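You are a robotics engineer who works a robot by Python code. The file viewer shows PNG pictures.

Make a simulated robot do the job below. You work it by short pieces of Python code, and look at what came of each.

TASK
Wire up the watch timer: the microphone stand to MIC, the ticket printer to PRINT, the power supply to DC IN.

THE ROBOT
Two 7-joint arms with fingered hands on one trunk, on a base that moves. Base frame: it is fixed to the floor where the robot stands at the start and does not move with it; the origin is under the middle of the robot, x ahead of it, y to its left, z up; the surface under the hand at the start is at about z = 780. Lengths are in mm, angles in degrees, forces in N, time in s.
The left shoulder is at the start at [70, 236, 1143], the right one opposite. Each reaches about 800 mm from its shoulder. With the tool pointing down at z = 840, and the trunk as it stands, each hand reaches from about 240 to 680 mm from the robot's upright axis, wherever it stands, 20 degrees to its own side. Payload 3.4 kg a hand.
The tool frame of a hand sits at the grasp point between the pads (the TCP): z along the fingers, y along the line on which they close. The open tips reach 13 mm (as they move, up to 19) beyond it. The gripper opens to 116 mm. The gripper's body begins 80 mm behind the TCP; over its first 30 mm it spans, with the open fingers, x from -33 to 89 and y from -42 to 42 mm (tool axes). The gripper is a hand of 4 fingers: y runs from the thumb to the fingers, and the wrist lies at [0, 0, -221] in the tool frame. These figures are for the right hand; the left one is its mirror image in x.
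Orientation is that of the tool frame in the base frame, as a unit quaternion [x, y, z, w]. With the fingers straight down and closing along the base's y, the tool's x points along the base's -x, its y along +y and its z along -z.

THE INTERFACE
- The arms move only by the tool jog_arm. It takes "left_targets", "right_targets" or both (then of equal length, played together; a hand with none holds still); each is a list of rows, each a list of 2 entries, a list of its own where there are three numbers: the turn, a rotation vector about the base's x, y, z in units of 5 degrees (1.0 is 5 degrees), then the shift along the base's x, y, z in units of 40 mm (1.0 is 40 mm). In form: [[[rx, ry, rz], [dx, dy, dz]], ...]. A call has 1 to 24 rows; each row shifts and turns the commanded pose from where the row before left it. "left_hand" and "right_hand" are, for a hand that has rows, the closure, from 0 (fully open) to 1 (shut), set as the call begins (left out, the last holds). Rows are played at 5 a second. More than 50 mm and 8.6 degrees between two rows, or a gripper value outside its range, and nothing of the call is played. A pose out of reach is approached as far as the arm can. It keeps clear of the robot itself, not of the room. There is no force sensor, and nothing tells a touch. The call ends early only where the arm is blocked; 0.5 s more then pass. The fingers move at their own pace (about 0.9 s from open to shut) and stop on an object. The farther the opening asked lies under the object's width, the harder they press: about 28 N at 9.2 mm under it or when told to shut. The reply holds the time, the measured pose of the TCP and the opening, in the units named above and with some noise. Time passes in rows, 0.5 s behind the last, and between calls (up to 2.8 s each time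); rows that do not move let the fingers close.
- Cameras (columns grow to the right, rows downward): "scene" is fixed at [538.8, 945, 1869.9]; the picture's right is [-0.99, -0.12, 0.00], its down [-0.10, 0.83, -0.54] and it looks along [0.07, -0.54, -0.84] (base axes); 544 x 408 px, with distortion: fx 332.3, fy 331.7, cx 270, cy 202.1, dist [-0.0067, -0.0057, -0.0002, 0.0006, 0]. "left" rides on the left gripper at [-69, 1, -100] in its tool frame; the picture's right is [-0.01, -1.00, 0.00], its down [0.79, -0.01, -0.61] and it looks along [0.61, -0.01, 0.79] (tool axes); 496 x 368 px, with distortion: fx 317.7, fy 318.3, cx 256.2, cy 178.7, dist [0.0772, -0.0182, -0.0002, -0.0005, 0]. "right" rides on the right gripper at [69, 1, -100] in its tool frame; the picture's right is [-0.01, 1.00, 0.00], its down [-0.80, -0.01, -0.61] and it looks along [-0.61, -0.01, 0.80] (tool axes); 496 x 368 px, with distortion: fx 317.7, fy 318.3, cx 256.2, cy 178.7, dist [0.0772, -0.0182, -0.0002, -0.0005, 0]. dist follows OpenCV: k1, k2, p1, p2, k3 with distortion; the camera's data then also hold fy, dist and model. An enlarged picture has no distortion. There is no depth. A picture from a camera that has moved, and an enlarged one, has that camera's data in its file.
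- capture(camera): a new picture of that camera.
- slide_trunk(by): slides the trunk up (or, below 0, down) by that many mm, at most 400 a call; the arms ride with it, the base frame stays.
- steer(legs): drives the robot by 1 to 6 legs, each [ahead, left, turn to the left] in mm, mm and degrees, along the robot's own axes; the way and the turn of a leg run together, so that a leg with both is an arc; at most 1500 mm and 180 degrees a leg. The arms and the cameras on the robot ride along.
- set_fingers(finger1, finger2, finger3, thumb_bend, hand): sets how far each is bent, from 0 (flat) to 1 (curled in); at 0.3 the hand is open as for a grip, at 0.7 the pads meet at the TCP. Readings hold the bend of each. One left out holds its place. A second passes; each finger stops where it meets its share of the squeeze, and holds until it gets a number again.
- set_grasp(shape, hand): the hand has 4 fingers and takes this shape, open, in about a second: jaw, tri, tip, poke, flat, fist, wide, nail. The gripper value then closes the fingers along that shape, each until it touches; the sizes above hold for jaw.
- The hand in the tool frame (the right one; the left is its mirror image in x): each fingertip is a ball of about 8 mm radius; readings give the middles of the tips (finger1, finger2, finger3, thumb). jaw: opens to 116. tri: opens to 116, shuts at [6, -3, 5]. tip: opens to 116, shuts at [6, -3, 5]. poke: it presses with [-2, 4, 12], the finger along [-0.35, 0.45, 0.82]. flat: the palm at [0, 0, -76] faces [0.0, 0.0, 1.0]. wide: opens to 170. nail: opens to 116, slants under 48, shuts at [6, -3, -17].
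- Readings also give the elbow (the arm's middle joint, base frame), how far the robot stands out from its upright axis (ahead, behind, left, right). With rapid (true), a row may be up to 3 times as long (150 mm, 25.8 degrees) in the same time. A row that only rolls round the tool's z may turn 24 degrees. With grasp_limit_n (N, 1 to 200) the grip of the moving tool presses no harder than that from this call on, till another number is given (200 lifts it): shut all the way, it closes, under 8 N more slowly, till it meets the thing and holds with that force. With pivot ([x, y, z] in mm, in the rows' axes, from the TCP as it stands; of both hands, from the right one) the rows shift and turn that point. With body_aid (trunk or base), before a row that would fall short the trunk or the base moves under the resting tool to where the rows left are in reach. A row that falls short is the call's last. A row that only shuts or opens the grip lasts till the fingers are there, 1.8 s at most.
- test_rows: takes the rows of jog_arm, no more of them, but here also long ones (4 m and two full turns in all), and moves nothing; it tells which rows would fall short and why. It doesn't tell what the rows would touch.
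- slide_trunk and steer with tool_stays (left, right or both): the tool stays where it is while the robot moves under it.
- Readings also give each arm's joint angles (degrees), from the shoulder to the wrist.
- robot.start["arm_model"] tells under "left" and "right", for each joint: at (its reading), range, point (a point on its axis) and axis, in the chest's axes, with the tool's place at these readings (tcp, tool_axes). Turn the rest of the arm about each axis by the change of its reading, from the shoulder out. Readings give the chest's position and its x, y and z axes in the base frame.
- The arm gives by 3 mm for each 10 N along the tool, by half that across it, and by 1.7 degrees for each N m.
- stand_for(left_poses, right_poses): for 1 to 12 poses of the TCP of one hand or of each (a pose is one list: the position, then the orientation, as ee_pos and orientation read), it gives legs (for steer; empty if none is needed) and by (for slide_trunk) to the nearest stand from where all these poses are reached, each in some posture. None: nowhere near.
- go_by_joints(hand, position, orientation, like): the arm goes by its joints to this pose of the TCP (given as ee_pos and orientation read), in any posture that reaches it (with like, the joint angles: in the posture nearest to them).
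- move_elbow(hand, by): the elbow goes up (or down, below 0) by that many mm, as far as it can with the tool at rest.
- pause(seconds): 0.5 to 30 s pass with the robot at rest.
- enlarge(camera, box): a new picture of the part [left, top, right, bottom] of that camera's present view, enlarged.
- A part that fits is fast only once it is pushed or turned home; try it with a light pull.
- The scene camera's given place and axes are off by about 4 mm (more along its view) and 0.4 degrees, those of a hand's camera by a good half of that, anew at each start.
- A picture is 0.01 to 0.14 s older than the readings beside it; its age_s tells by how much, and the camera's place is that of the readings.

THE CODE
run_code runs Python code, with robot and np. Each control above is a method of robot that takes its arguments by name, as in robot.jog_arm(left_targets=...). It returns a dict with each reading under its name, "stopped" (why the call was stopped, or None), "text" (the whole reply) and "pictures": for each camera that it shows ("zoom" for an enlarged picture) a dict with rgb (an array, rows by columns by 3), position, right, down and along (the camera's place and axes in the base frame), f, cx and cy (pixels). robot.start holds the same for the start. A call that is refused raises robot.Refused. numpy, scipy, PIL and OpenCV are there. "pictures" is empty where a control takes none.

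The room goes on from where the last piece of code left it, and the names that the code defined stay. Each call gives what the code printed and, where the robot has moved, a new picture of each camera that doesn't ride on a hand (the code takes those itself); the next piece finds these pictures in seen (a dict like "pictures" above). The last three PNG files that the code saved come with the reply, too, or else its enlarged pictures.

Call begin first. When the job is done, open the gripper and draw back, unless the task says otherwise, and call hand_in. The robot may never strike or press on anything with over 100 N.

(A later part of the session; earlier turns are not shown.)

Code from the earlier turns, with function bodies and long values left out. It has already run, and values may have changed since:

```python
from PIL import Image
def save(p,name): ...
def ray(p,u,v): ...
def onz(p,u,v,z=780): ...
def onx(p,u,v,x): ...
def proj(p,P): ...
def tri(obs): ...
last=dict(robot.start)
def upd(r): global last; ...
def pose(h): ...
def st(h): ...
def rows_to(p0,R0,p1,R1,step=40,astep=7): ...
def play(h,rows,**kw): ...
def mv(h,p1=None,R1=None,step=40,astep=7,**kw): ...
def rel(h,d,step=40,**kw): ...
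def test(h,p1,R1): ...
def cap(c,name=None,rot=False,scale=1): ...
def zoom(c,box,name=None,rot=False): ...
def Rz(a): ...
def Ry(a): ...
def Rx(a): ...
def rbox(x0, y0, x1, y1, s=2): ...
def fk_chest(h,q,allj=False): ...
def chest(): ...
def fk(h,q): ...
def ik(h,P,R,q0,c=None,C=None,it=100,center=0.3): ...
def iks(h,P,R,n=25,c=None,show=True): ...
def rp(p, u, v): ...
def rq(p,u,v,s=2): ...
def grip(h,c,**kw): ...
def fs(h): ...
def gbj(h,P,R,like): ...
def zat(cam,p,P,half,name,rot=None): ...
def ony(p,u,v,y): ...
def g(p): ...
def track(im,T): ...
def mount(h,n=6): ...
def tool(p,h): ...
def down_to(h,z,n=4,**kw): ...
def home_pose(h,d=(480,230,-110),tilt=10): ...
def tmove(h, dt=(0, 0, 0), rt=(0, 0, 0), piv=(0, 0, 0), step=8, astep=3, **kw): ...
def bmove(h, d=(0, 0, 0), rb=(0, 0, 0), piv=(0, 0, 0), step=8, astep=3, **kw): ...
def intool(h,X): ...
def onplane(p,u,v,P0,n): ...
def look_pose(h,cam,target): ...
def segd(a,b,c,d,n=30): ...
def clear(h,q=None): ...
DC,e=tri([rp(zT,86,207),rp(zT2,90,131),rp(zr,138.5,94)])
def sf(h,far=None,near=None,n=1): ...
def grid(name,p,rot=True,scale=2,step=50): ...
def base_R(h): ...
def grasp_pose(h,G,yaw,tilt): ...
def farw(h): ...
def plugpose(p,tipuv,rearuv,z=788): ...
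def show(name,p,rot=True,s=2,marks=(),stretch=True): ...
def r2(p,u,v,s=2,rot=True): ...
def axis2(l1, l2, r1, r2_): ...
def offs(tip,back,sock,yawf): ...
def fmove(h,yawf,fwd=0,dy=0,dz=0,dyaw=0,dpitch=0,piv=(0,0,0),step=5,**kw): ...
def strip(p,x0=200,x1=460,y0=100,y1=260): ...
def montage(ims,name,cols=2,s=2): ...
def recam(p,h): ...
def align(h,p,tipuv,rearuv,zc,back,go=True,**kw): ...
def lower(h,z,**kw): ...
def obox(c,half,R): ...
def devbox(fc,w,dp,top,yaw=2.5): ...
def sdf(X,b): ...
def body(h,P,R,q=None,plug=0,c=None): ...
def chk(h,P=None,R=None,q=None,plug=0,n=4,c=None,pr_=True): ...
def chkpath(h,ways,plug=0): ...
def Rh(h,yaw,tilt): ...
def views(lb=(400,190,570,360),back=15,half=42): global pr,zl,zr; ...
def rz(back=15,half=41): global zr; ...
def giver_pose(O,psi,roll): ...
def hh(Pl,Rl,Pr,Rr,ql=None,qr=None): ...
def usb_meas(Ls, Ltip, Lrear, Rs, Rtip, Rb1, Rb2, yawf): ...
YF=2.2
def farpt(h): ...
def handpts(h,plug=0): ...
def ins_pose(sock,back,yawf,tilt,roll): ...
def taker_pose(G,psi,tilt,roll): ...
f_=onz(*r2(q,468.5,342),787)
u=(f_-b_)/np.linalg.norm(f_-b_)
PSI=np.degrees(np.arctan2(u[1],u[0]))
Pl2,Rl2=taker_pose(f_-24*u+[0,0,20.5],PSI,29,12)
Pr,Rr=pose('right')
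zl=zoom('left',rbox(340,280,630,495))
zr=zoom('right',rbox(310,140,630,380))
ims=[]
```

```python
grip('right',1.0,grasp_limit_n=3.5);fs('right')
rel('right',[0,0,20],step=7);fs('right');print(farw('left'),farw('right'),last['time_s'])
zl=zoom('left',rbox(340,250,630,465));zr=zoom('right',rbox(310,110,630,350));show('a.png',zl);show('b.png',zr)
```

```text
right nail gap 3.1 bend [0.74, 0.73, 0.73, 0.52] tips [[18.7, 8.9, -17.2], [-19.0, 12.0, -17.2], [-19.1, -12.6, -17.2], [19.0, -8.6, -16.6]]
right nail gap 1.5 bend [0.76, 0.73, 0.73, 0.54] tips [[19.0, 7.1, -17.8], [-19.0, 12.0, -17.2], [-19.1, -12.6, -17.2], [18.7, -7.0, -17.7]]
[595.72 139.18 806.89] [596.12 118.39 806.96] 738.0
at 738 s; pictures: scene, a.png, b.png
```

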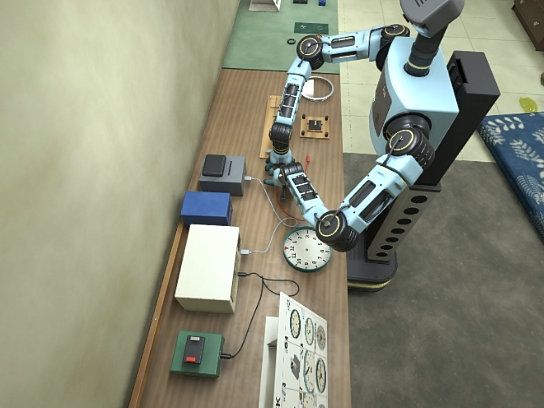

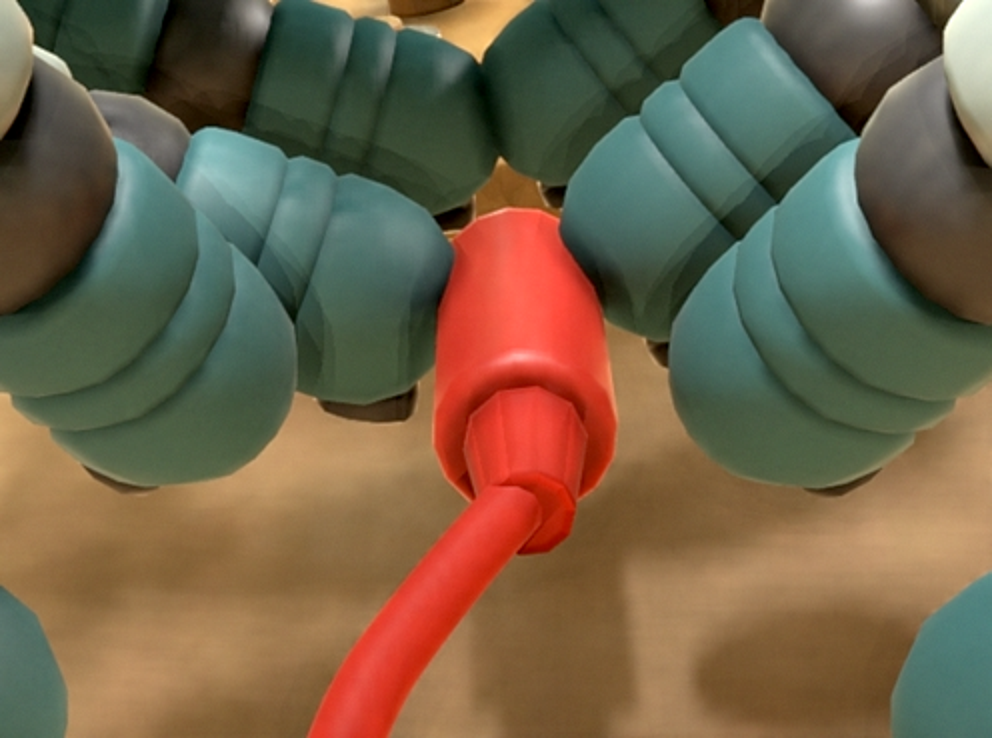

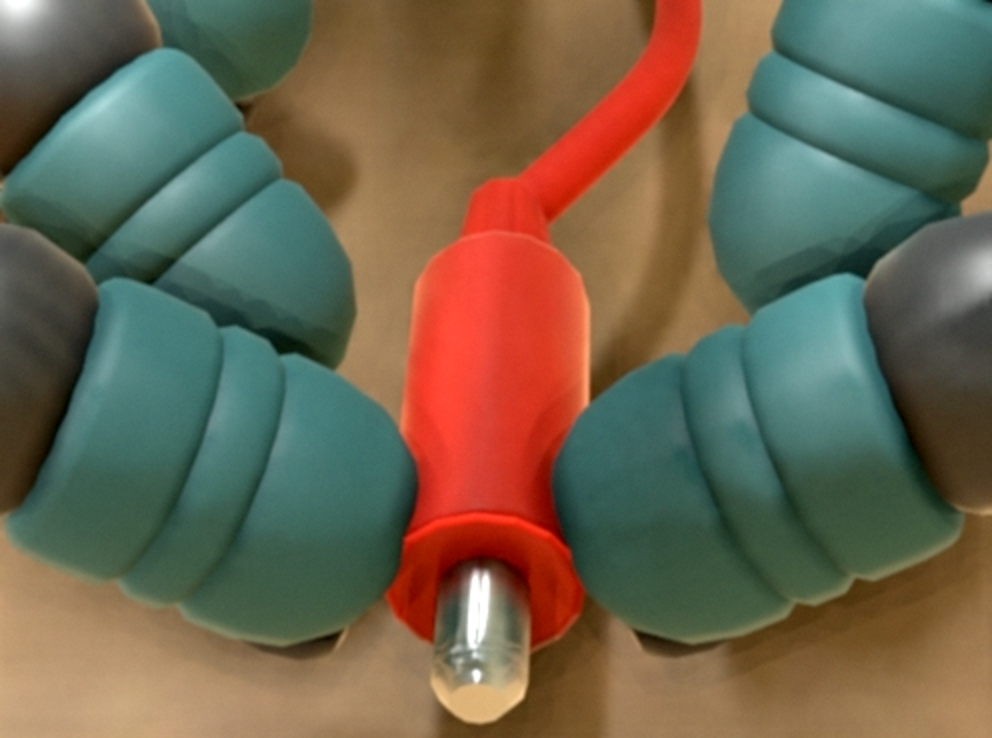

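```python
def rel_meas(lM,rM,lB,rB,lF,rF):
    M,e0=tri([r2(zl,*lM),r2(zr,*rM)]);B,e1=tri([r2(zl,*lB),r2(zr,*rB)]);F,e2=tri([r2(zl,*lF),r2(zr,*rF)])
    d=F-B;L=np.linalg.norm(d);d/=L
    print('M',M,e0,'B',B,e1,'F',F,e2,'len',round(L,1),'yaw',round(np.degrees(np.arctan2(d[1],d[0])),1),'pitch',round(np.degrees(np.arcsin(d[2])),1))
    s=(M-B)@d;e=B+s*d-M;print('M is',round(s,1),'ahead of rear; axis - M (base)',e,'tool',pose('left')[1].inv().apply(e))
    return M,B,F,d,e
M,B,F,d,e=rel_meas((483.5,365),(533,259),(525,432),(501,287),(520,280),(486,585))
```

```text
M [596.75 141.23 806.25] [1.07, 1.07] B [594.56 143.17 802.23] [1.29, 1.29] F [596.91 114.73 802.13] [1.27, 1.27] len 28.5 yaw -85.3 pitch -0.2
M is 2.1 ahead of rear; axis - M (base) [-2.02 -0.15 -4.02] tool [-1.72  2.8   3.08]
at 738 s; pictures: none, as the robot has not moved
```

```python
rel('right',[0,0,4.0],step=4)
rel('left',list(np.array([-2.0,-0.15,0])+2.2*d),step=4,grasp_limit_n=6)
zl=zoom('left',rbox(340,250,630,465));zr=zoom('right',rbox(310,110,630,350));show('a.png',zl);show('b.png',zr);fs('right')
```

```text
right nail gap 1.5 bend [0.76, 0.73, 0.73, 0.54] tips [[19.0, 7.1, -17.8], [-19.0, 12.0, -17.2], [-19.1, -12.6, -17.2], [18.7, -7.0, -17.7]]
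at 739 s; pictures: scene, a.png, b.png
```

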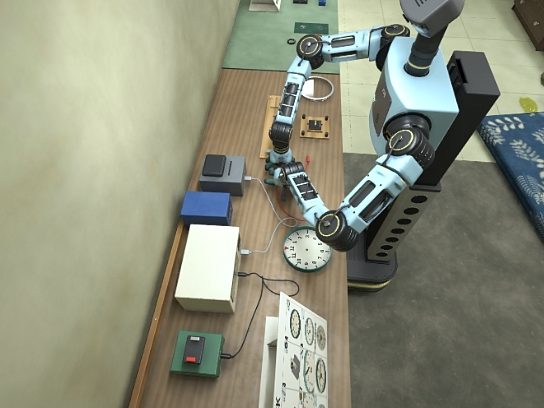

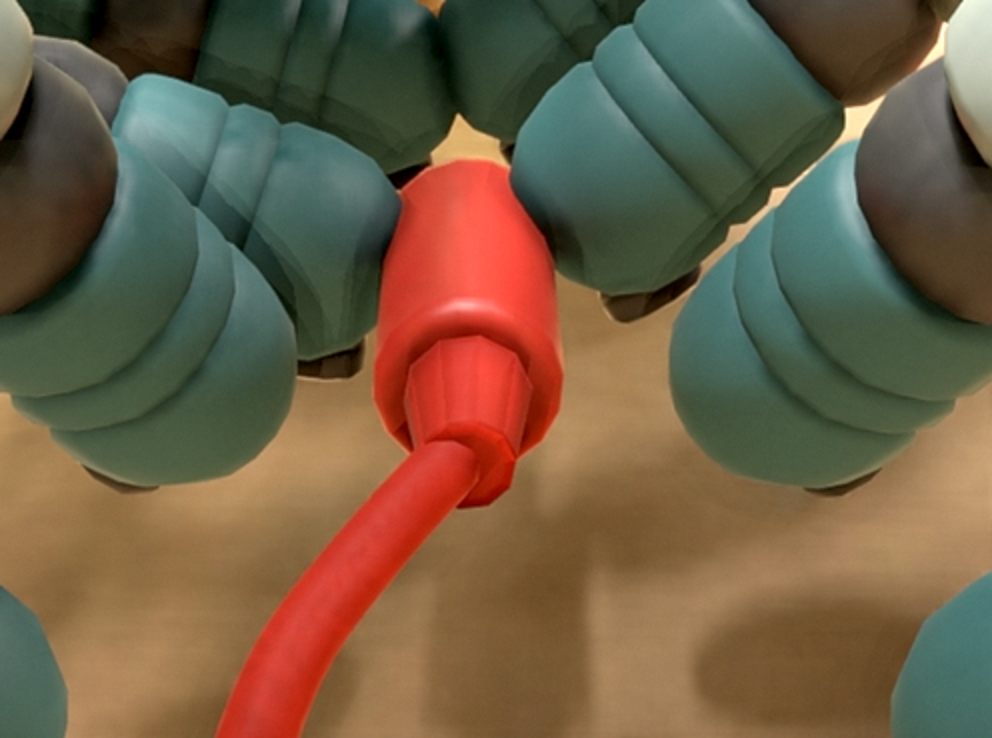

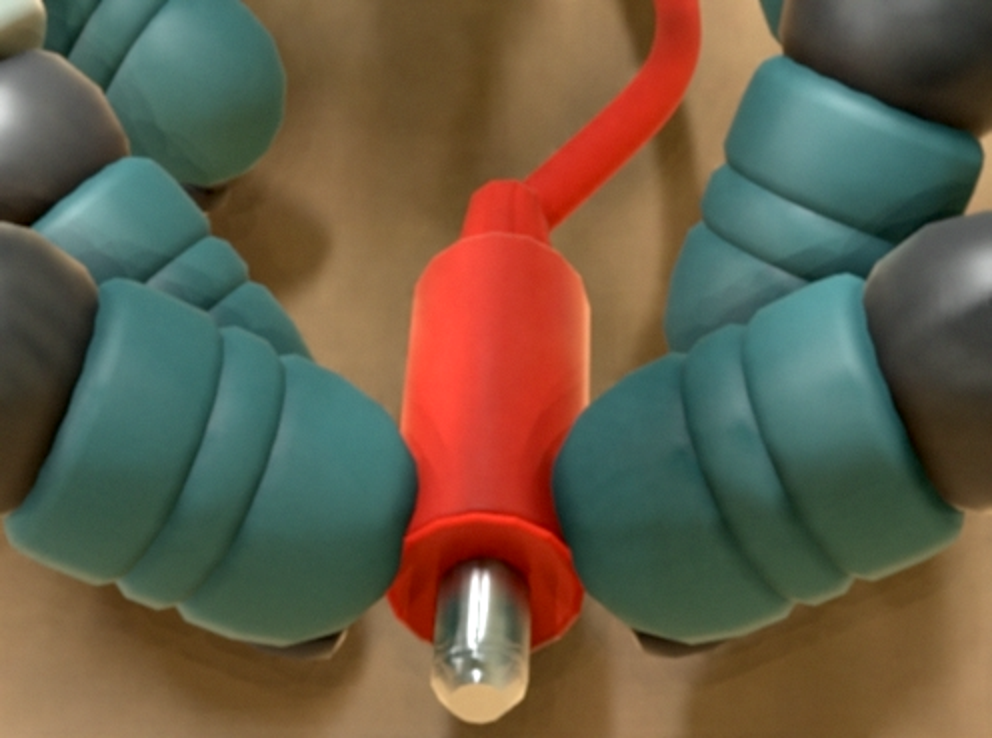

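```python
M,B,F,d,e=rel_meas((483.5,365),(491,357),(469,381),(501,288),(469,232),(486,585))
```

```text
M [593.7  137.54 806.24] [1.39, 1.39] B [593.77 143.26 807.59] [1.44, 1.44] F [596.29 114.9  807.72] [1.55, 1.55] len 28.5 yaw -84.9 pitch 0.3
M is 5.7 ahead of rear; axis - M (base) [0.57 0.06 1.37] tool [ 0.59 -0.84 -1.08]
at 739 s; pictures: none, as the robot has not moved
```

```python
rel('left',list(np.array([0.5,0,1.6])-0.6*d),step=4,grasp_limit_n=6)
zl=zoom('left',rbox(340,250,630,465));zr=zoom('right',rbox(310,110,630,350));show('a.png',zl);show('b.png',zr);fs('right');print(farw('left'))
```

```text
right nail gap 1.5 bend [0.76, 0.73, 0.73, 0.54] tips [[19.0, 7.1, -17.8], [-19.0, 12.0, -17.2], [-19.1, -12.6, -17.2], [18.7, -7.0, -17.7]]
[593.72 138.18 807.79]
at 740 s; pictures: scene, a.png, b.png
```

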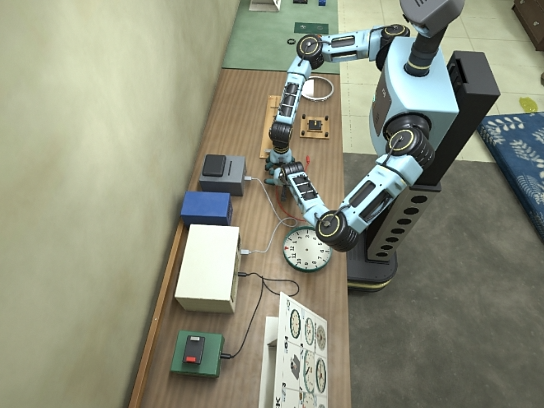

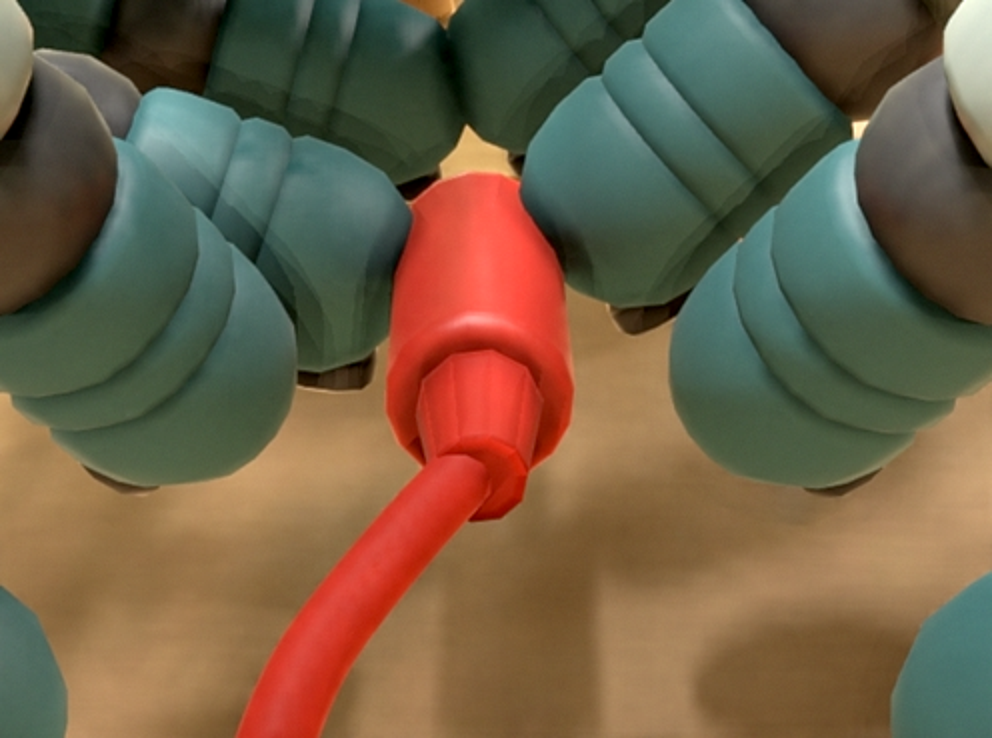

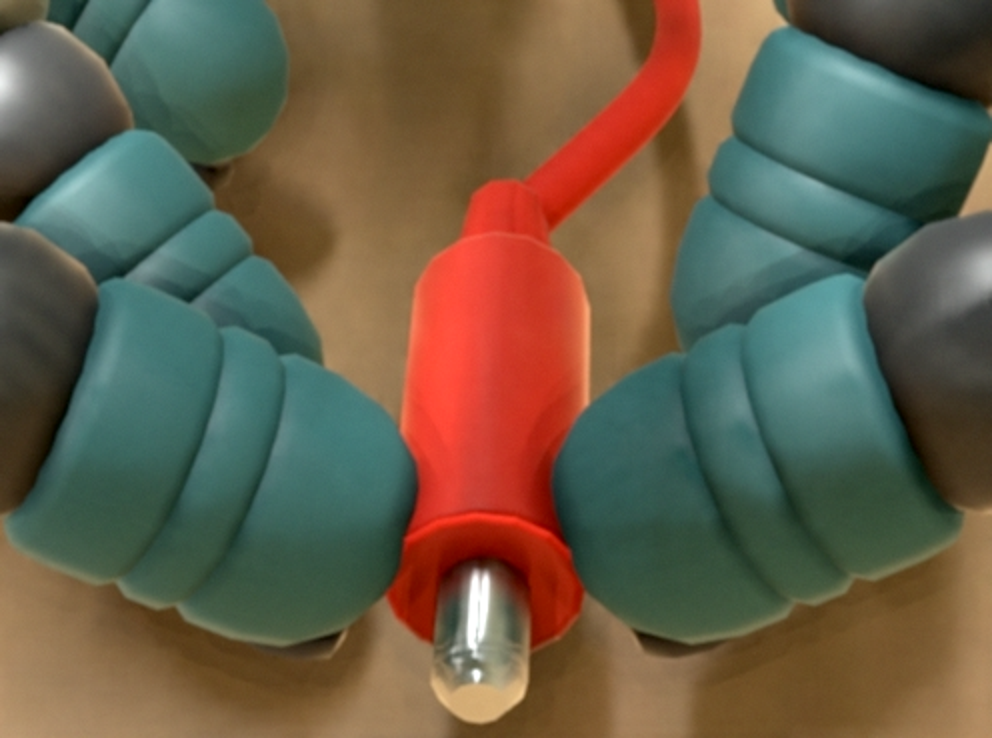

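```python
M,B,F,d,e=rel_meas((483.5,365),(498,329),(480,395),(501,288),(479,246),(486,585))
sf('left',far=0.70);fs('left')
zl=zoom('left',rbox(340,250,630,465));show('c.png',zl)
grip('right',0.72);fs('right');fs('left')
zl=zoom('left',rbox(340,250,630,465));zr=zoom('right',rbox(310,110,630,350));show('a.png',zl);show('b.png',zr)
```

```text
M [593.71 138.58 807.75] [1.04, 1.04] B [593.47 143.12 807.63] [1.13, 1.13] F [595.93 114.84 807.7 ] [1.19, 1.19] len 28.4 yaw -85.0 pitch 0.1
M is 4.5 ahead of rear; axis - M (base) [ 0.16  0.01 -0.11] tool [-0.07 -0.13  0.12]
left fingers gap 39.8 bend [0.59, 0.66, 0.66, 0.48] tips [[-18.8, 26.4, -13.9], [18.2, 14.1, 3.9], [18.8, -13.7, 4.2], [-18.9, -26.4, -14.3]]
right nail gap 33.0 bend [0.62, 0.62, 0.62, 0.48] tips [[18.6, 23.2, -17.1], [-19.6, 24.5, -16.7], [-19.5, -23.9, -17.2], [19.4, -23.7, -18.0]]
left fingers gap 39.8 bend [0.59, 0.65, 0.68, 0.48] tips [[-18.8, 26.4, -13.9], [18.9, 14.5, 6.4], [18.5, -10.4, 4.9], [-18.9, -26.4, -14.3]]
at 742 s; pictures: scene, c.png, a.png, b.png
```

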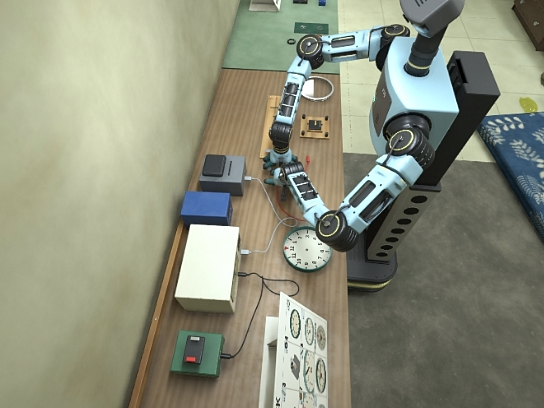

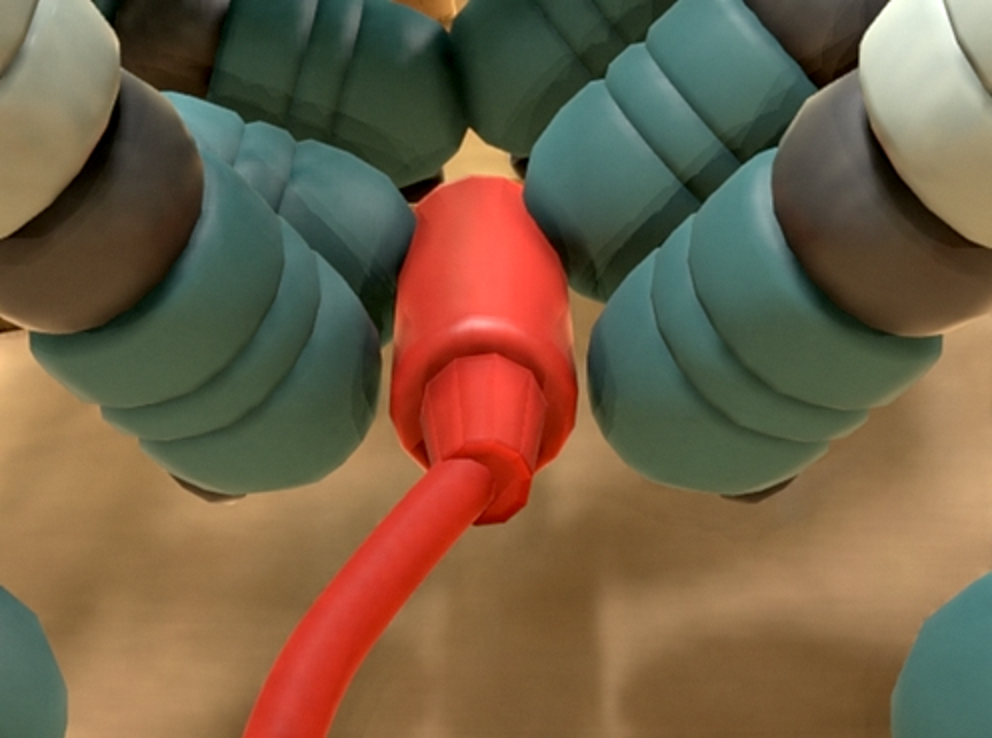

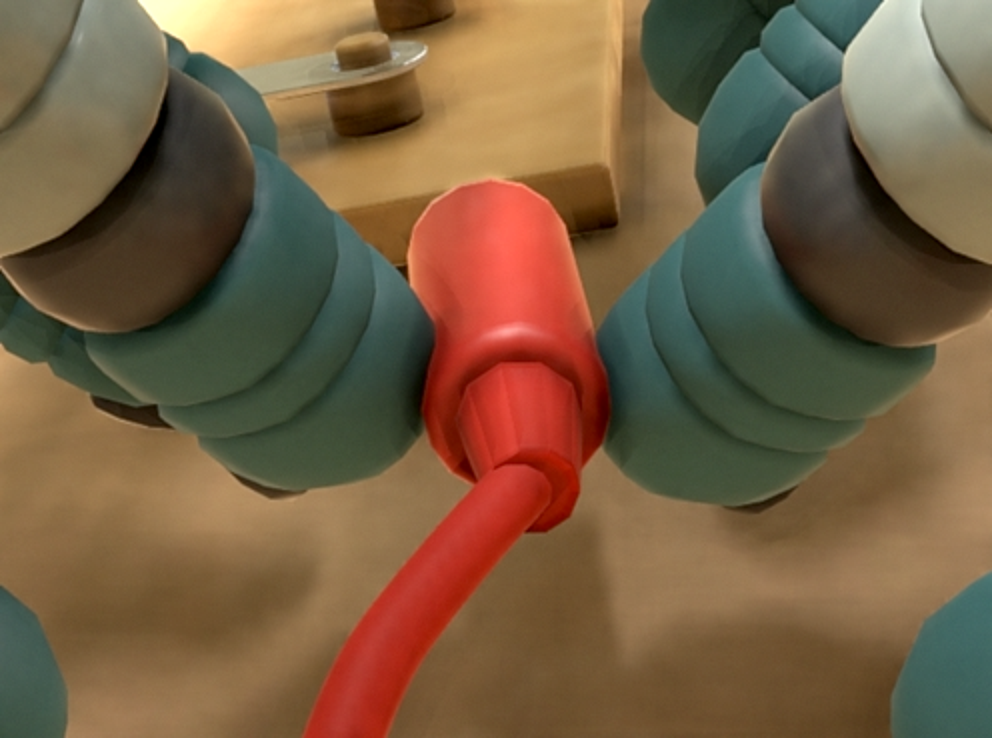

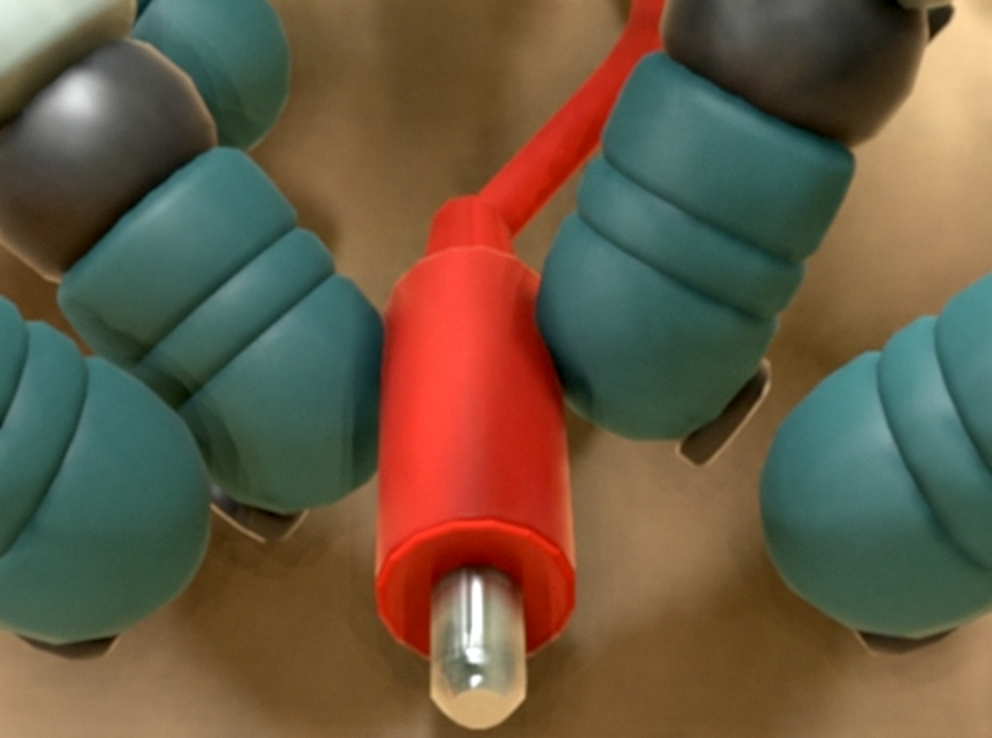

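```python
rel('right',[2,-25,12],step=8)
rel('right',[0,-30,60],step=15)
LB=(340,250,630,465)
z1=zoom('left',rbox(*LB));fs('left')
upd(robot.pause(seconds=6));z2=zoom('left',rbox(*LB));fs('left')
a=np.hstack([np.asarray(z['rgb'])[::-1,::-1] for z in (z1,z2)]);Image.fromarray(a.astype(np.uint8)).save('a.png')
```

```text
left fingers gap 39.8 bend [0.59, 0.65, 0.68, 0.48] tips [[-18.8, 26.4, -13.9], [18.9, 14.5, 6.4], [18.5, -10.4, 4.9], [-18.9, -26.4, -14.3]]
left fingers gap 39.8 bend [0.59, 0.65, 0.68, 0.48] tips [[-18.8, 26.4, -13.9], [18.9, 14.5, 6.4], [18.5, -10.4, 4.9], [-18.9, -26.4, -14.3]]
at 751 s; pictures: scene, a.png
```

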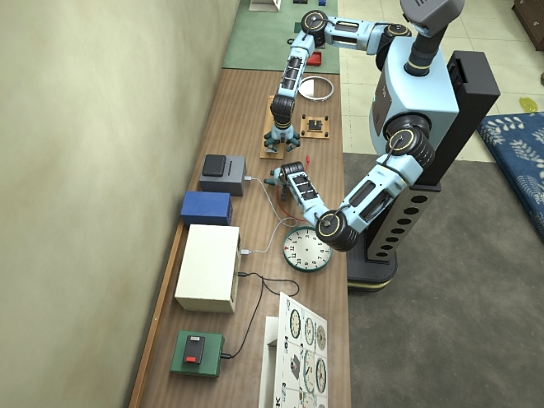

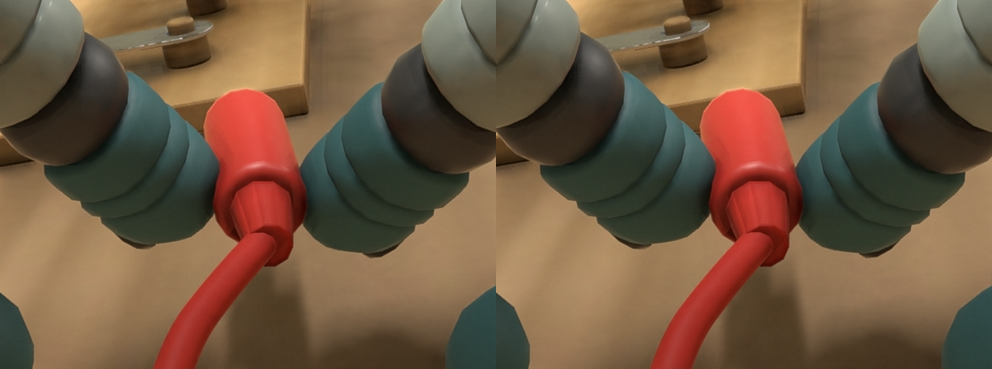

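```python
c0,C0=chest();ql=np.array(last['left_joint angles']);qr=np.array(last['right_joint angles'])
PI,RI=ins_pose(DC,24,YF,29,12.5)
for (bx,by,cz) in [(235,170,1320),(235,210,1320),(235,210,1280),(215,230,1300),(235,250,1340)]:
    c=np.array([bx+1,by+1,cz])
    out=ik('left',PI,RI,[60,45,-80,100,60,-45,-30],c=c);print((bx,by,cz),out)
    chk('left',PI,RI,q=out[0],c=c,n=6)
    for dy_ in (265,310):
        Pv,Rv=look_pose('right',DC+[-55,-dy_,dy_*0.27],DC);W=Pv+Rv.apply([0,0,-221]);print('  right',dy_,np.linalg.norm(W-(c+[68,-236,0])))
```

```text
(235, 170, 1320) (array([ 15.92,  73.98, -64.82,  92.39,  18.18, -31.64, -28.82]), np.float64(3.678190400650079e-15), np.float64(51.60985048462143), array([ 343.12,  662.8 , 1227.08]))
[(6, 'plugA', 'fpip'), (12, 'timer', 'ftip'), (15, 'plugA', 'npip'), (19, 'timer', 'fdip'), (20, 'sign', 'wrist'), (22, 'sign', 'fore')]
  right 265 613.771283367086
  right 310 577.6137264842679
(235, 210, 1320) (array([ 15.91,  71.59, -64.83,  97.21,  14.45, -38.37, -25.52]), np.float64(1.7325354913918579e-15), np.float64(46.78833218034501), array([ 346.02,  698.39, 1216.9 ]))
[(6, 'plugA', 'fpip'), (12, 'timer', 'ftip'), (15, 'plugA', 'npip'), (18, 'sign', 'fore'), (19, 'timer', 'fdip'), (20, 'sign', 'wrist')]
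  right 265 586.4781103189863
  right 310 551.7882188666589
(235, 210, 1280) (array([ 18.13,  78.13, -64.84, 105.31,  18.94, -41.11, -26.6 ]), np.float64(1.6048963458426634e-15), np.float64(38.68657755115612), array([ 340.8,  709.4, 1206.5]))
[(6, 'plugA', 'fpip'), (12, 'timer', 'ftip'), (15, 'plugA', 'npip'), (17, 'sign', 'fore'), (19, 'timer', 'fdip'), (20, 'sign', 'wrist')]
  right 265 567.7343937095499
  right 310 532.7383562478454
(215, 230, 1300) (array([ 19.71,  70.58, -64.61,  99.99,  18.39, -43.45, -29.07]), np.float64(1.1699407906680314e-15), np.float64(44.01245271216203), array([ 334.35,  716.41, 1195.87]))
[(6, 'plugA', 'fpip'), (12, 'timer', 'ftip'), (15, 'plugA', 'npip'), (16, 'sign', 'fore'), (19, 'timer', 'fdip'), (20, 'sign', 'wrist')]
  right 265 575.4129838149034
  right 310 542.1441360286361
(235, 250, 1340) (array([ 15.2 ,  64.99, -64.98,  96.45,   9.61, -43.26, -23.24]), np.float64(1.7337692900108499e-15), np.float64(47.5541372037146), array([ 352.12,  723.95, 1209.2 ]))
[(6, 'plugA', 'fpip'), (12, 'timer', 'ftip'), (15, 'plugA', 'npip'), (15, 'sign', 'fore'), (19, 'timer', 'fdip'), (20, 'sign', 'wrist')]
  right 265 571.3274678517286
  right 310 538.5470277220262
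at 751 s; pictures: none, as the robot has not moved
```

```python
def lc(name=None):
    z=zoom('left',rbox(*LB))
    if name: show(name,z)
    return np.asarray(z['rgb'])[::-1,::-1]
i0=lc()
rel('left',[0,0,25],step=6)
upd(robot.slide_trunk(by=55));i1=lc()
P,R=taker_pose([590,260,885],-35,29,12.5);test('left',P,R);mv('left',P,R,10,4);i2=lc();fs('left');st('left');st('right')
Image.fromarray(np.hstack([i0,i1,i2]).astype(np.uint8)).save('a.png')
pl=cap('left');show('b.png',pl)
```

```text
every row is in reach
left fingertips at the last pose, as now bent (base frame): [[540.0, 263.0, 878.0], [581.0, 248.0, 881.0], [595.0, 268.0, 888.0], [570.0, 306.0, 890.0]]
left fingers gap 39.8 bend [0.59, 0.65, 0.68, 0.48] tips [[-18.8, 26.4, -13.9], [18.9, 14.5, 6.4], [18.5, -10.4, 4.9], [-18.9, -26.4, -14.3]]
left t 756.9 pos [574.8 271.3 881.4] x [ 0.66 -0.59  0.47] y [-0.56 -0.8  -0.22] z [ 0.51 -0.12 -0.85] gap 39.8 
  J [30.0, 59.3, -74.9, 128.2, 14.2, -63.4, -49.1] elbow [337.6, 563.9, 1149.4] base [176.9, 109.5, 0.2] chestz 1286.2
right t 756.9 pos [600.1  46.7 920.8] x [ 0.12 -0.99  0.01] y [-0.99 -0.12 -0.01] z [ 0.01 -0.01 -1.  ] gap 33.2 
  J [89.0, 24.4, -114.5, 100.6, 83.7, -65.9, -108.7] elbow [507.5, -216.3, 1273.7] base [176.9, 109.5, 0.2] chestz 1286.2
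at 757 s; pictures: scene, a.png, b.png
```

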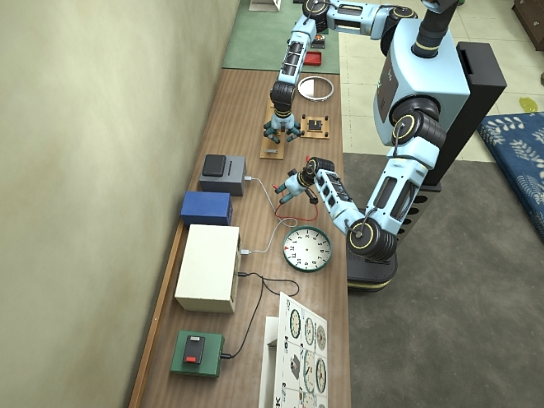

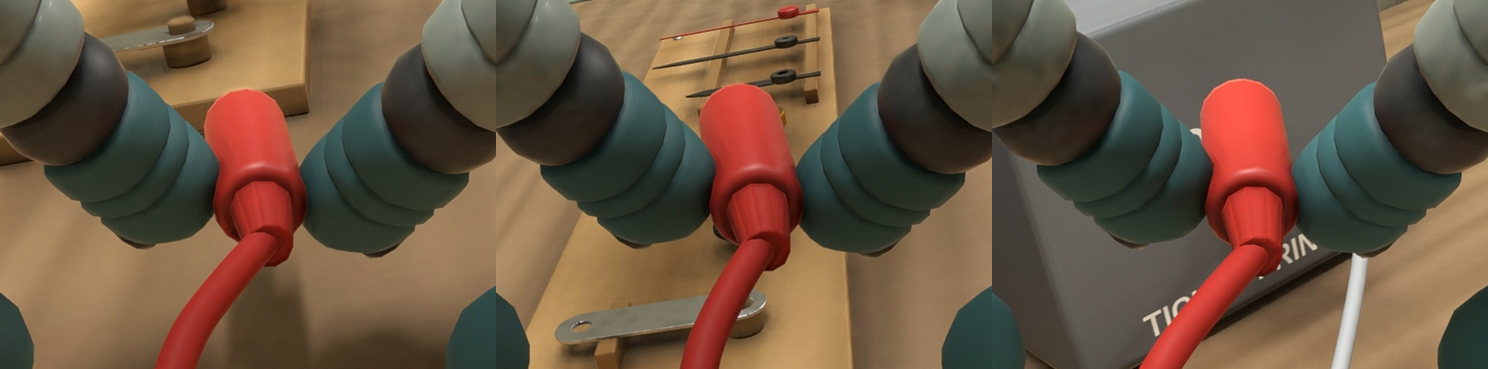

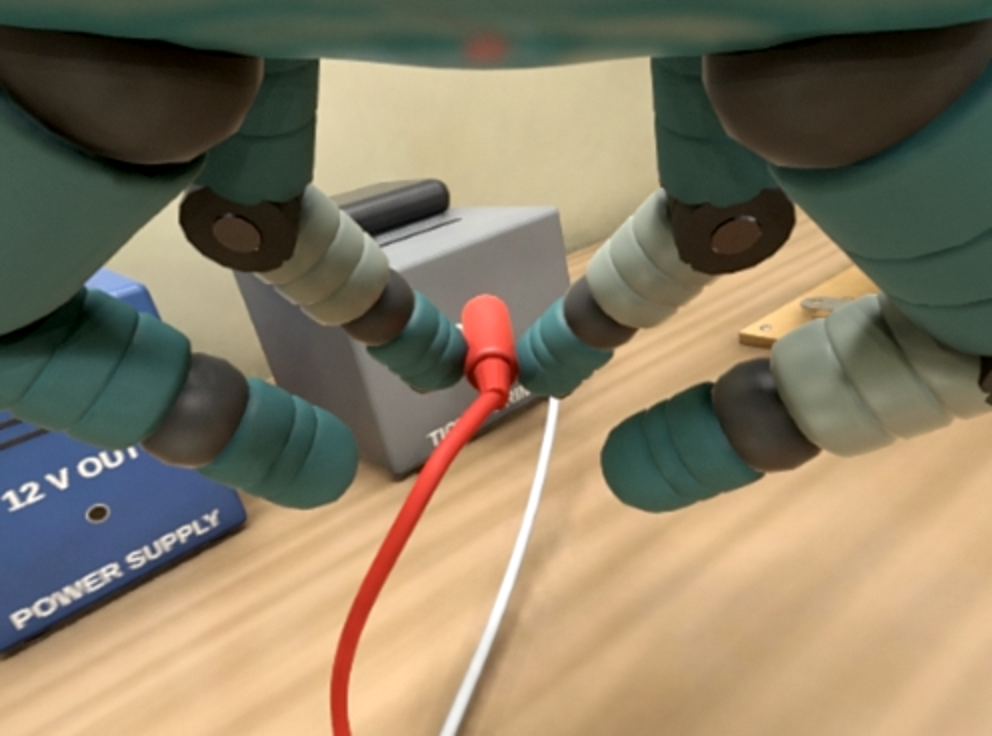

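```python
upd(robot.steer(legs=[[52,105,0]]));print(last['stopped'],last['robot x, y, heading']);st('left');st('right')
P,R=taker_pose([615,500,880],-8,27,12.5);test('left',P,R);chkpath('left',[pose('left'),(P,R)],plug=33)
mv('left',P,R,10,3);fs('left');st('left')
pl=cap('left');show('b.png',pl);zoom('scene',[220,130,360,330],'a.png')
```

```text
None [234.4, 214.3, -0.1]
left t 758.9 pos [627.2 375.  882. ] x [ 0.66 -0.59  0.48] y [-0.56 -0.8  -0.22] z [ 0.51 -0.12 -0.85] gap 39.8 
  J [29.9, 59.3, -75.0, 128.2, 14.1, -63.5, -49.0] elbow [387.4, 668.0, 1147.6] base [234.4, 214.3, -0.1] chestz 1287.6
right t 758.9 pos [650.3 149.9 920.6] x [ 0.11 -0.99  0.01] y [-0.99 -0.11 -0.  ] z [ 0.   -0.01 -1.  ] gap 33.2 
  J [89.0, 24.4, -114.5, 100.7, 83.6, -65.9, -108.7] elbow [562.8, -113.5, 1271.5] base [234.4, 214.3, -0.1] chestz 1287.6
every row is in reach
left fingertips at the last pose, as now bent (base frame): [[569.0, 480.0, 873.0], [614.0, 486.0, 875.0], [616.0, 510.0, 881.0], [577.0, 532.0, 885.0]]
[596. 504. 876.] [(43, 'timer', 'plug'), (46, 'timer', 'fpip'), (50, 'timer', 'fdip'), (54, 'timer', 'ftip')]
left fingers gap 39.8 bend [0.59, 0.65, 0.69, 0.48] tips [[-18.8, 26.4, -13.9], [18.9, 14.5, 6.4], [18.5, -10.4, 4.9], [-18.9, -26.4, -14.3]]
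left t 762.1 pos [597.2 505.7 875.5] x [ 0.87 -0.22  0.45] y [-0.13 -0.97 -0.22] z [ 0.48  0.13 -0.87] gap 39.8 
  J [21.7, 76.1, -70.2, 132.0, 12.6, -64.2, -24.8] elbow [343.0, 707.8, 1205.2] base [234.4, 214.3, -0.1] chestz 1286.3
at 763 s; pictures: scene, b.png, a.png
```

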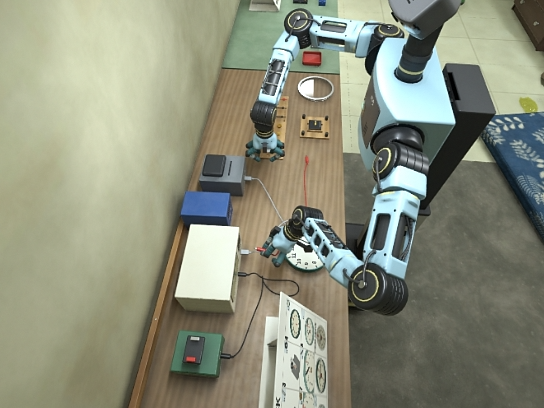

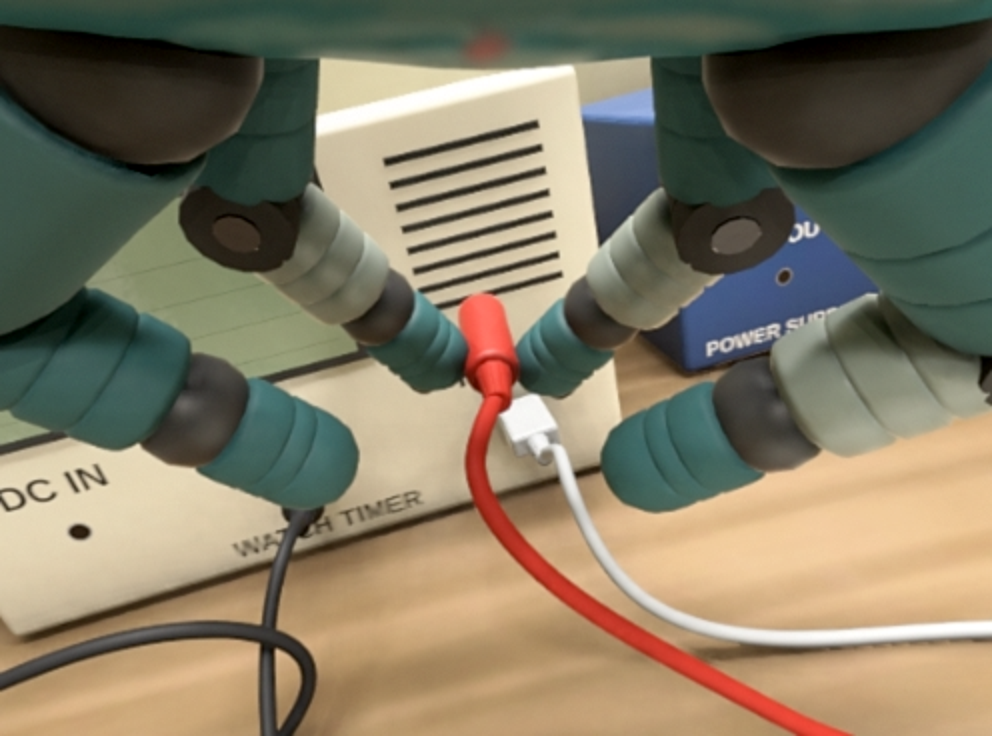

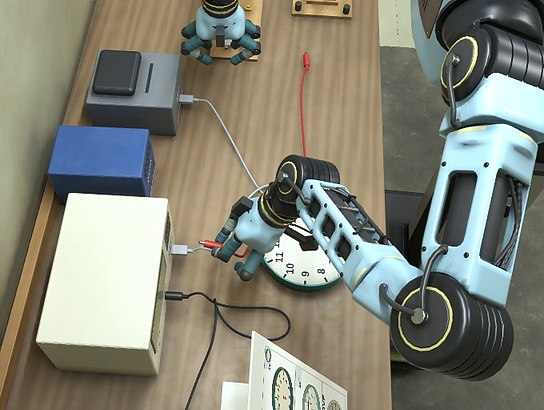

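```python
P,R=ins_pose(DC+[0,0,30],52,-1.5,25,12.5);test('left',P,R);chkpath('left',[pose('left'),(P,R)],plug=33)
Pm,Rm=ins_pose(DC+[0,-50,50],62,-3,26,12.5)
mv('left',Pm,Rm,10,3);chk('left',plug=33,n=5)
mv('left',P,R,7,3);chk('left',plug=33,n=5);fs('left');st('left')
pl=cap('left');show('b.png',pl,marks=[DC])
Pv,Rv=look_pose('right',DC+[-50,-290,80],DC+[-10,0,0]);test('right',Pv,Rv);chk('right',Pv,Rv);chkpath('right',[pose('right'),(Pv,Rv)]);hh(*pose('left'),Pv,Rv,last['left_joint angles'])
```

```text
every row is in reach
left fingertips at the last pose, as now bent (base frame): [[595.0, 623.0, 844.0], [638.0, 634.0, 845.0], [638.0, 658.0, 851.0], [596.0, 676.0, 856.0]]
[619. 651. 846.] [(13, 'sign', 'wrist'), (16, 'sign', 'flange'), (17, 'plugA', 'ftip'), (17, 'timer', 'plug')]
[(26, 'plugA', 'ftip'), (31, 'timer', 'plug'), (37, 'plugA', 'fdip'), (45, 'plugA', 'plug'), (51, 'timer', 'ftip')]
[(11, 'sign', 'wrist'), (15, 'sign', 'flange'), (18, 'timer', 'plug'), (19, 'sign', 'cam'), (21, 'sign', 'fore')]
left fingers gap 39.8 bend [0.59, 0.65, 0.69, 0.48] tips [[-18.8, 26.4, -13.9], [18.9, 14.5, 6.4], [18.5, -10.4, 4.9], [-18.9, -26.4, -14.3]]
left t 769.3 pos [619.1 651.7 847.2] x [ 0.91 -0.11  0.41] y [-0.03 -0.98 -0.21] z [ 0.42  0.18 -0.89] gap 39.8 
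  J [21.0, 86.7, -68.1, 113.4, 26.1, -40.8, -31.7] elbow [328.4, 720.5, 1248.7] base [234.4, 214.3, -0.1] chestz 1286.3
every row is in reach
right fingertips at the last pose, as now bent (base frame): [[630.0, 452.0, 864.0], [635.0, 482.0, 887.0], [682.0, 475.0, 887.0], [678.0, 445.0, 864.0]]
[(-22, 'timer', 'fpip'), (-11, 'timer', 'fprox'), (-4, 'timer', 'fdip'), (4, 'timer', 'fbase')]
[657. 473. 862.] [(-22, 'timer', 'fpip'), (-11, 'timer', 'fprox'), (-4, 'timer', 'fdip'), (4, 'timer', 'fbase')]
[(94.1, 'npip', 'fpip'), (97.3, 'npip', 'fdip'), (97.4, 'fpip', 'ftip'), (97.5, 'fpip', 'fdip'), (100.4, 'fpip', 'fpip')]
at 770 s; pictures: scene, b.png
```

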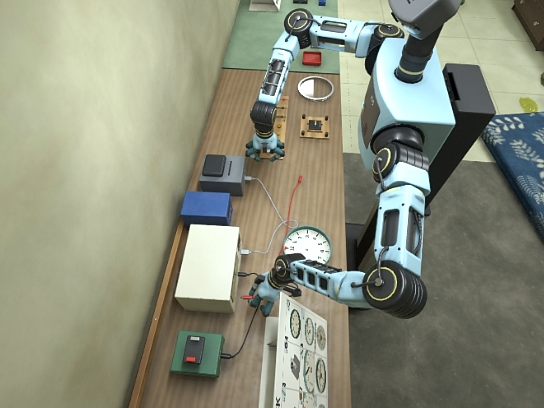

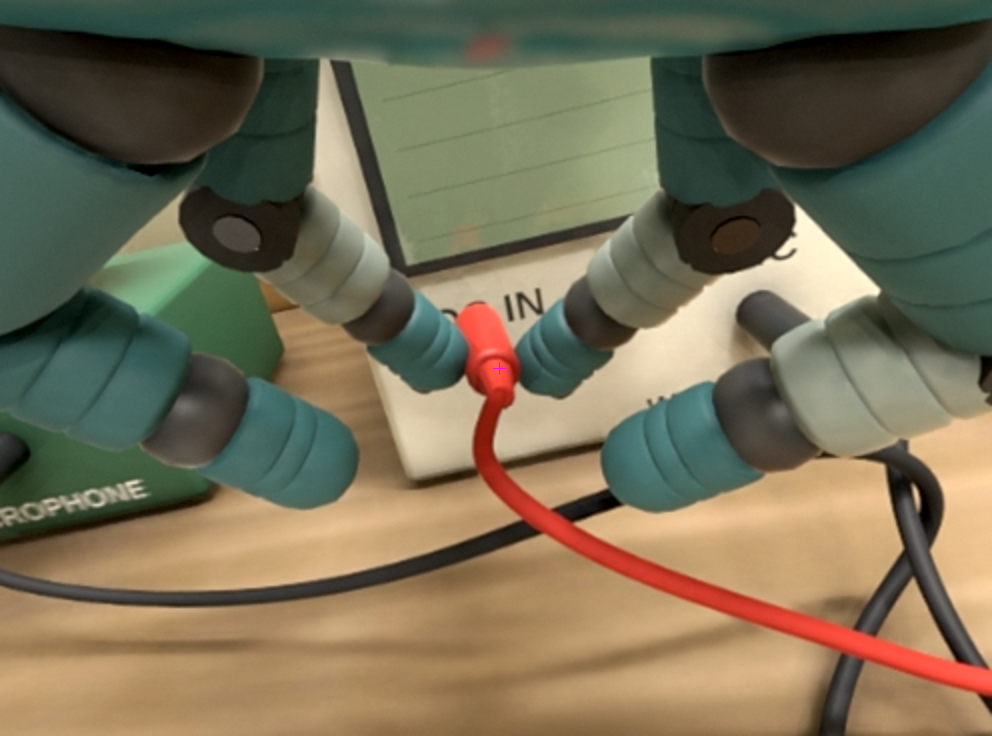

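```python
for cam in ([-75,-300,85],[-85,-300,85],[-70,-330,92],[-80,-330,92],[-60,-350,98]):
    Pv,Rv=look_pose('right',DC+cam,DC+[-25,0,0]);print(cam,np.round(Pv),end=' ');chk('right',Pv,Rv,n=4)
    W=Pv+Rv.apply([0,0,-221]);print(np.linalg.norm(W-(chest()[0]+[68,-236,0])))
```

```text
[-75, -300, 85] [635. 462. 867.] [(-6, 'timer', 'fpip'), (13, 'timer', 'fprox'), (18, 'timer', 'fdip'), (22, 'timer', 'npip')]
528.8255756169027
[-85, -300, 85] [629. 462. 867.] [(1, 'timer', 'fpip'), (20, 'timer', 'fprox'), (25, 'timer', 'fdip'), (27, 'timer', 'npip')]
522.5946022938523
[-70, -330, 92] [637. 433. 874.] [(18, 'timer', 'fpip'), (24, 'timer', 'fdip'), (33, 'timer', 'fprox'), (39, 'timer', 'ftip')]
509.1119827779604
[-80, -330, 92] [630. 432. 874.] [(22, 'timer', 'fpip'), (31, 'timer', 'fdip'), (38, 'timer', 'fprox'), (46, 'timer', 'ftip')]
502.5746610812524
[-60, -350, 98] [643. 413. 880.] [(35, 'timer', 'fdip'), (35, 'timer', 'fpip'), (43, 'timer', 'ftip'), (48, 'timer', 'fprox')]
500.9080749050358
at 770 s; pictures: none, as the robot has not moved
```

```python
Pv,Rv=look_pose('right',DC+[-80,-330,92],DC+[-25,0,0])
Pm=np.array([625,330,915.]);chkpath('right',[pose('right'),(Pm,Rv),(Pv,Rv)]);test('right',Pm,Rv)
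mv('right',Pm,Rv,25,6,right_hand=0.62);mv('right',Pv,Rv,15,5);st('right')
sk=DC.copy();pr=cap('right');show('a.png',pr,marks=[DC]);zr=zat('right',pr,sk+[-30,0,15],50,None);show('b.png',zr)
```

```text
[625. 330. 915.] [(57, 'printer', 'npip'), (62, 'printer', 'fpip'), (66, 'printer', 'ndip'), (67, 'printer', 'fdip')]
[630. 432. 874.] [(22, 'timer', 'fpip'), (31, 'timer', 'fdip'), (38, 'timer', 'fprox'), (46, 'timer', 'ftip')]
every row is in reach
right fingertips at the last pose, as now bent (base frame): [[598.0, 309.0, 917.0], [603.0, 339.0, 940.0], [650.0, 331.0, 940.0], [645.0, 301.0, 917.0]]
right t 777.7 pos [631.3 434.5 875.8] x [-0.13 -0.79 -0.6 ] y [-0.99  0.16  0.  ] z [ 0.1  0.6 -0.8] gap 44.2 
  J [65.3, -4.3, -106.0, 71.2, 67.5, -32.7, -86.3] elbow [544.3, 26.6, 1165.6] base [234.4, 214.3, -0.1] chestz 1286.9
at 778 s; pictures: scene, a.png, b.png
```

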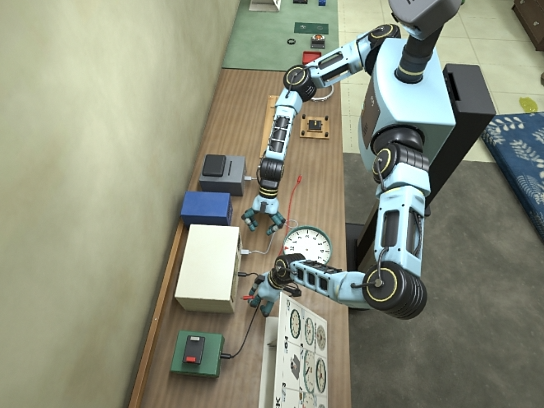

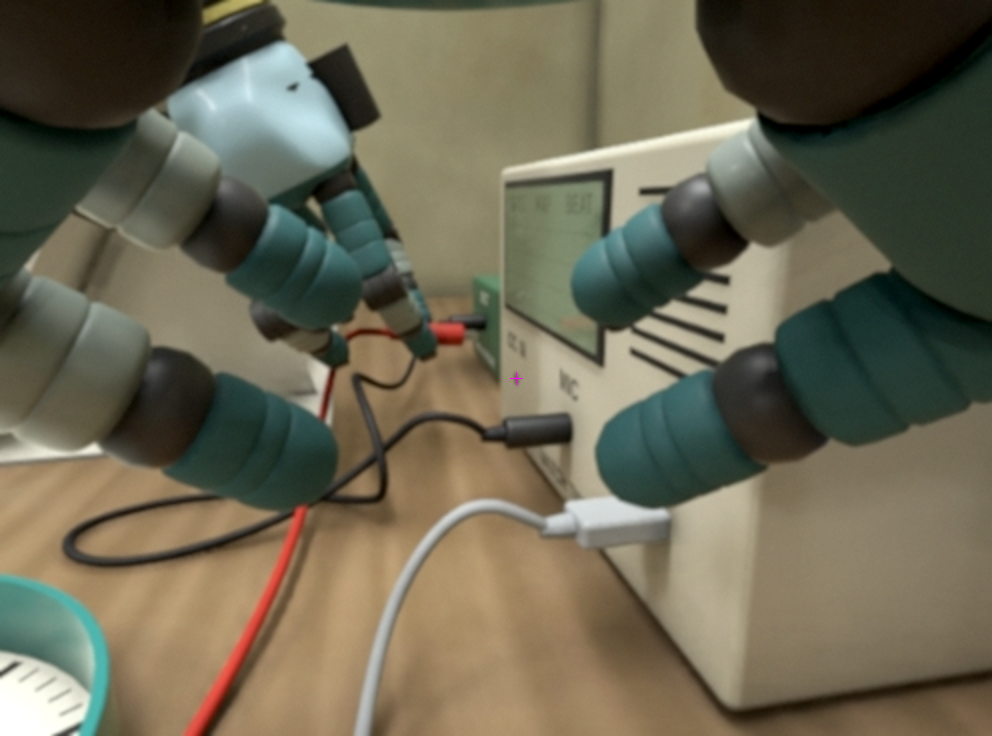

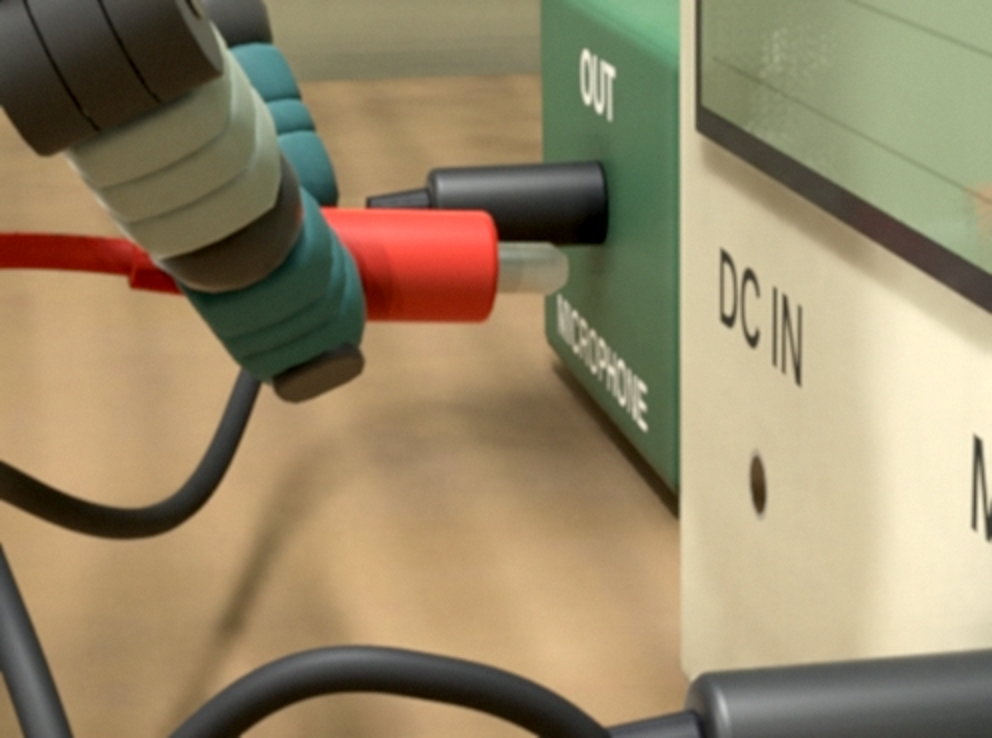

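```python
fmove('left',YF,fwd=2,dz=-27,step=5);chk('left',plug=33,n=5);print(farw('left'))
LV=(390,215,590,420)
views(lb=LV,back=22,half=42)
```

```text
[(9, 'sign', 'wrist'), (12, 'sign', 'fore'), (15, 'timer', 'plug'), (19, 'plugA', 'fpip'), (20, 'sign', 'flange')]
[640.7  650.76 822.54]
at 779 s; pictures: scene, a.png, b.png
```

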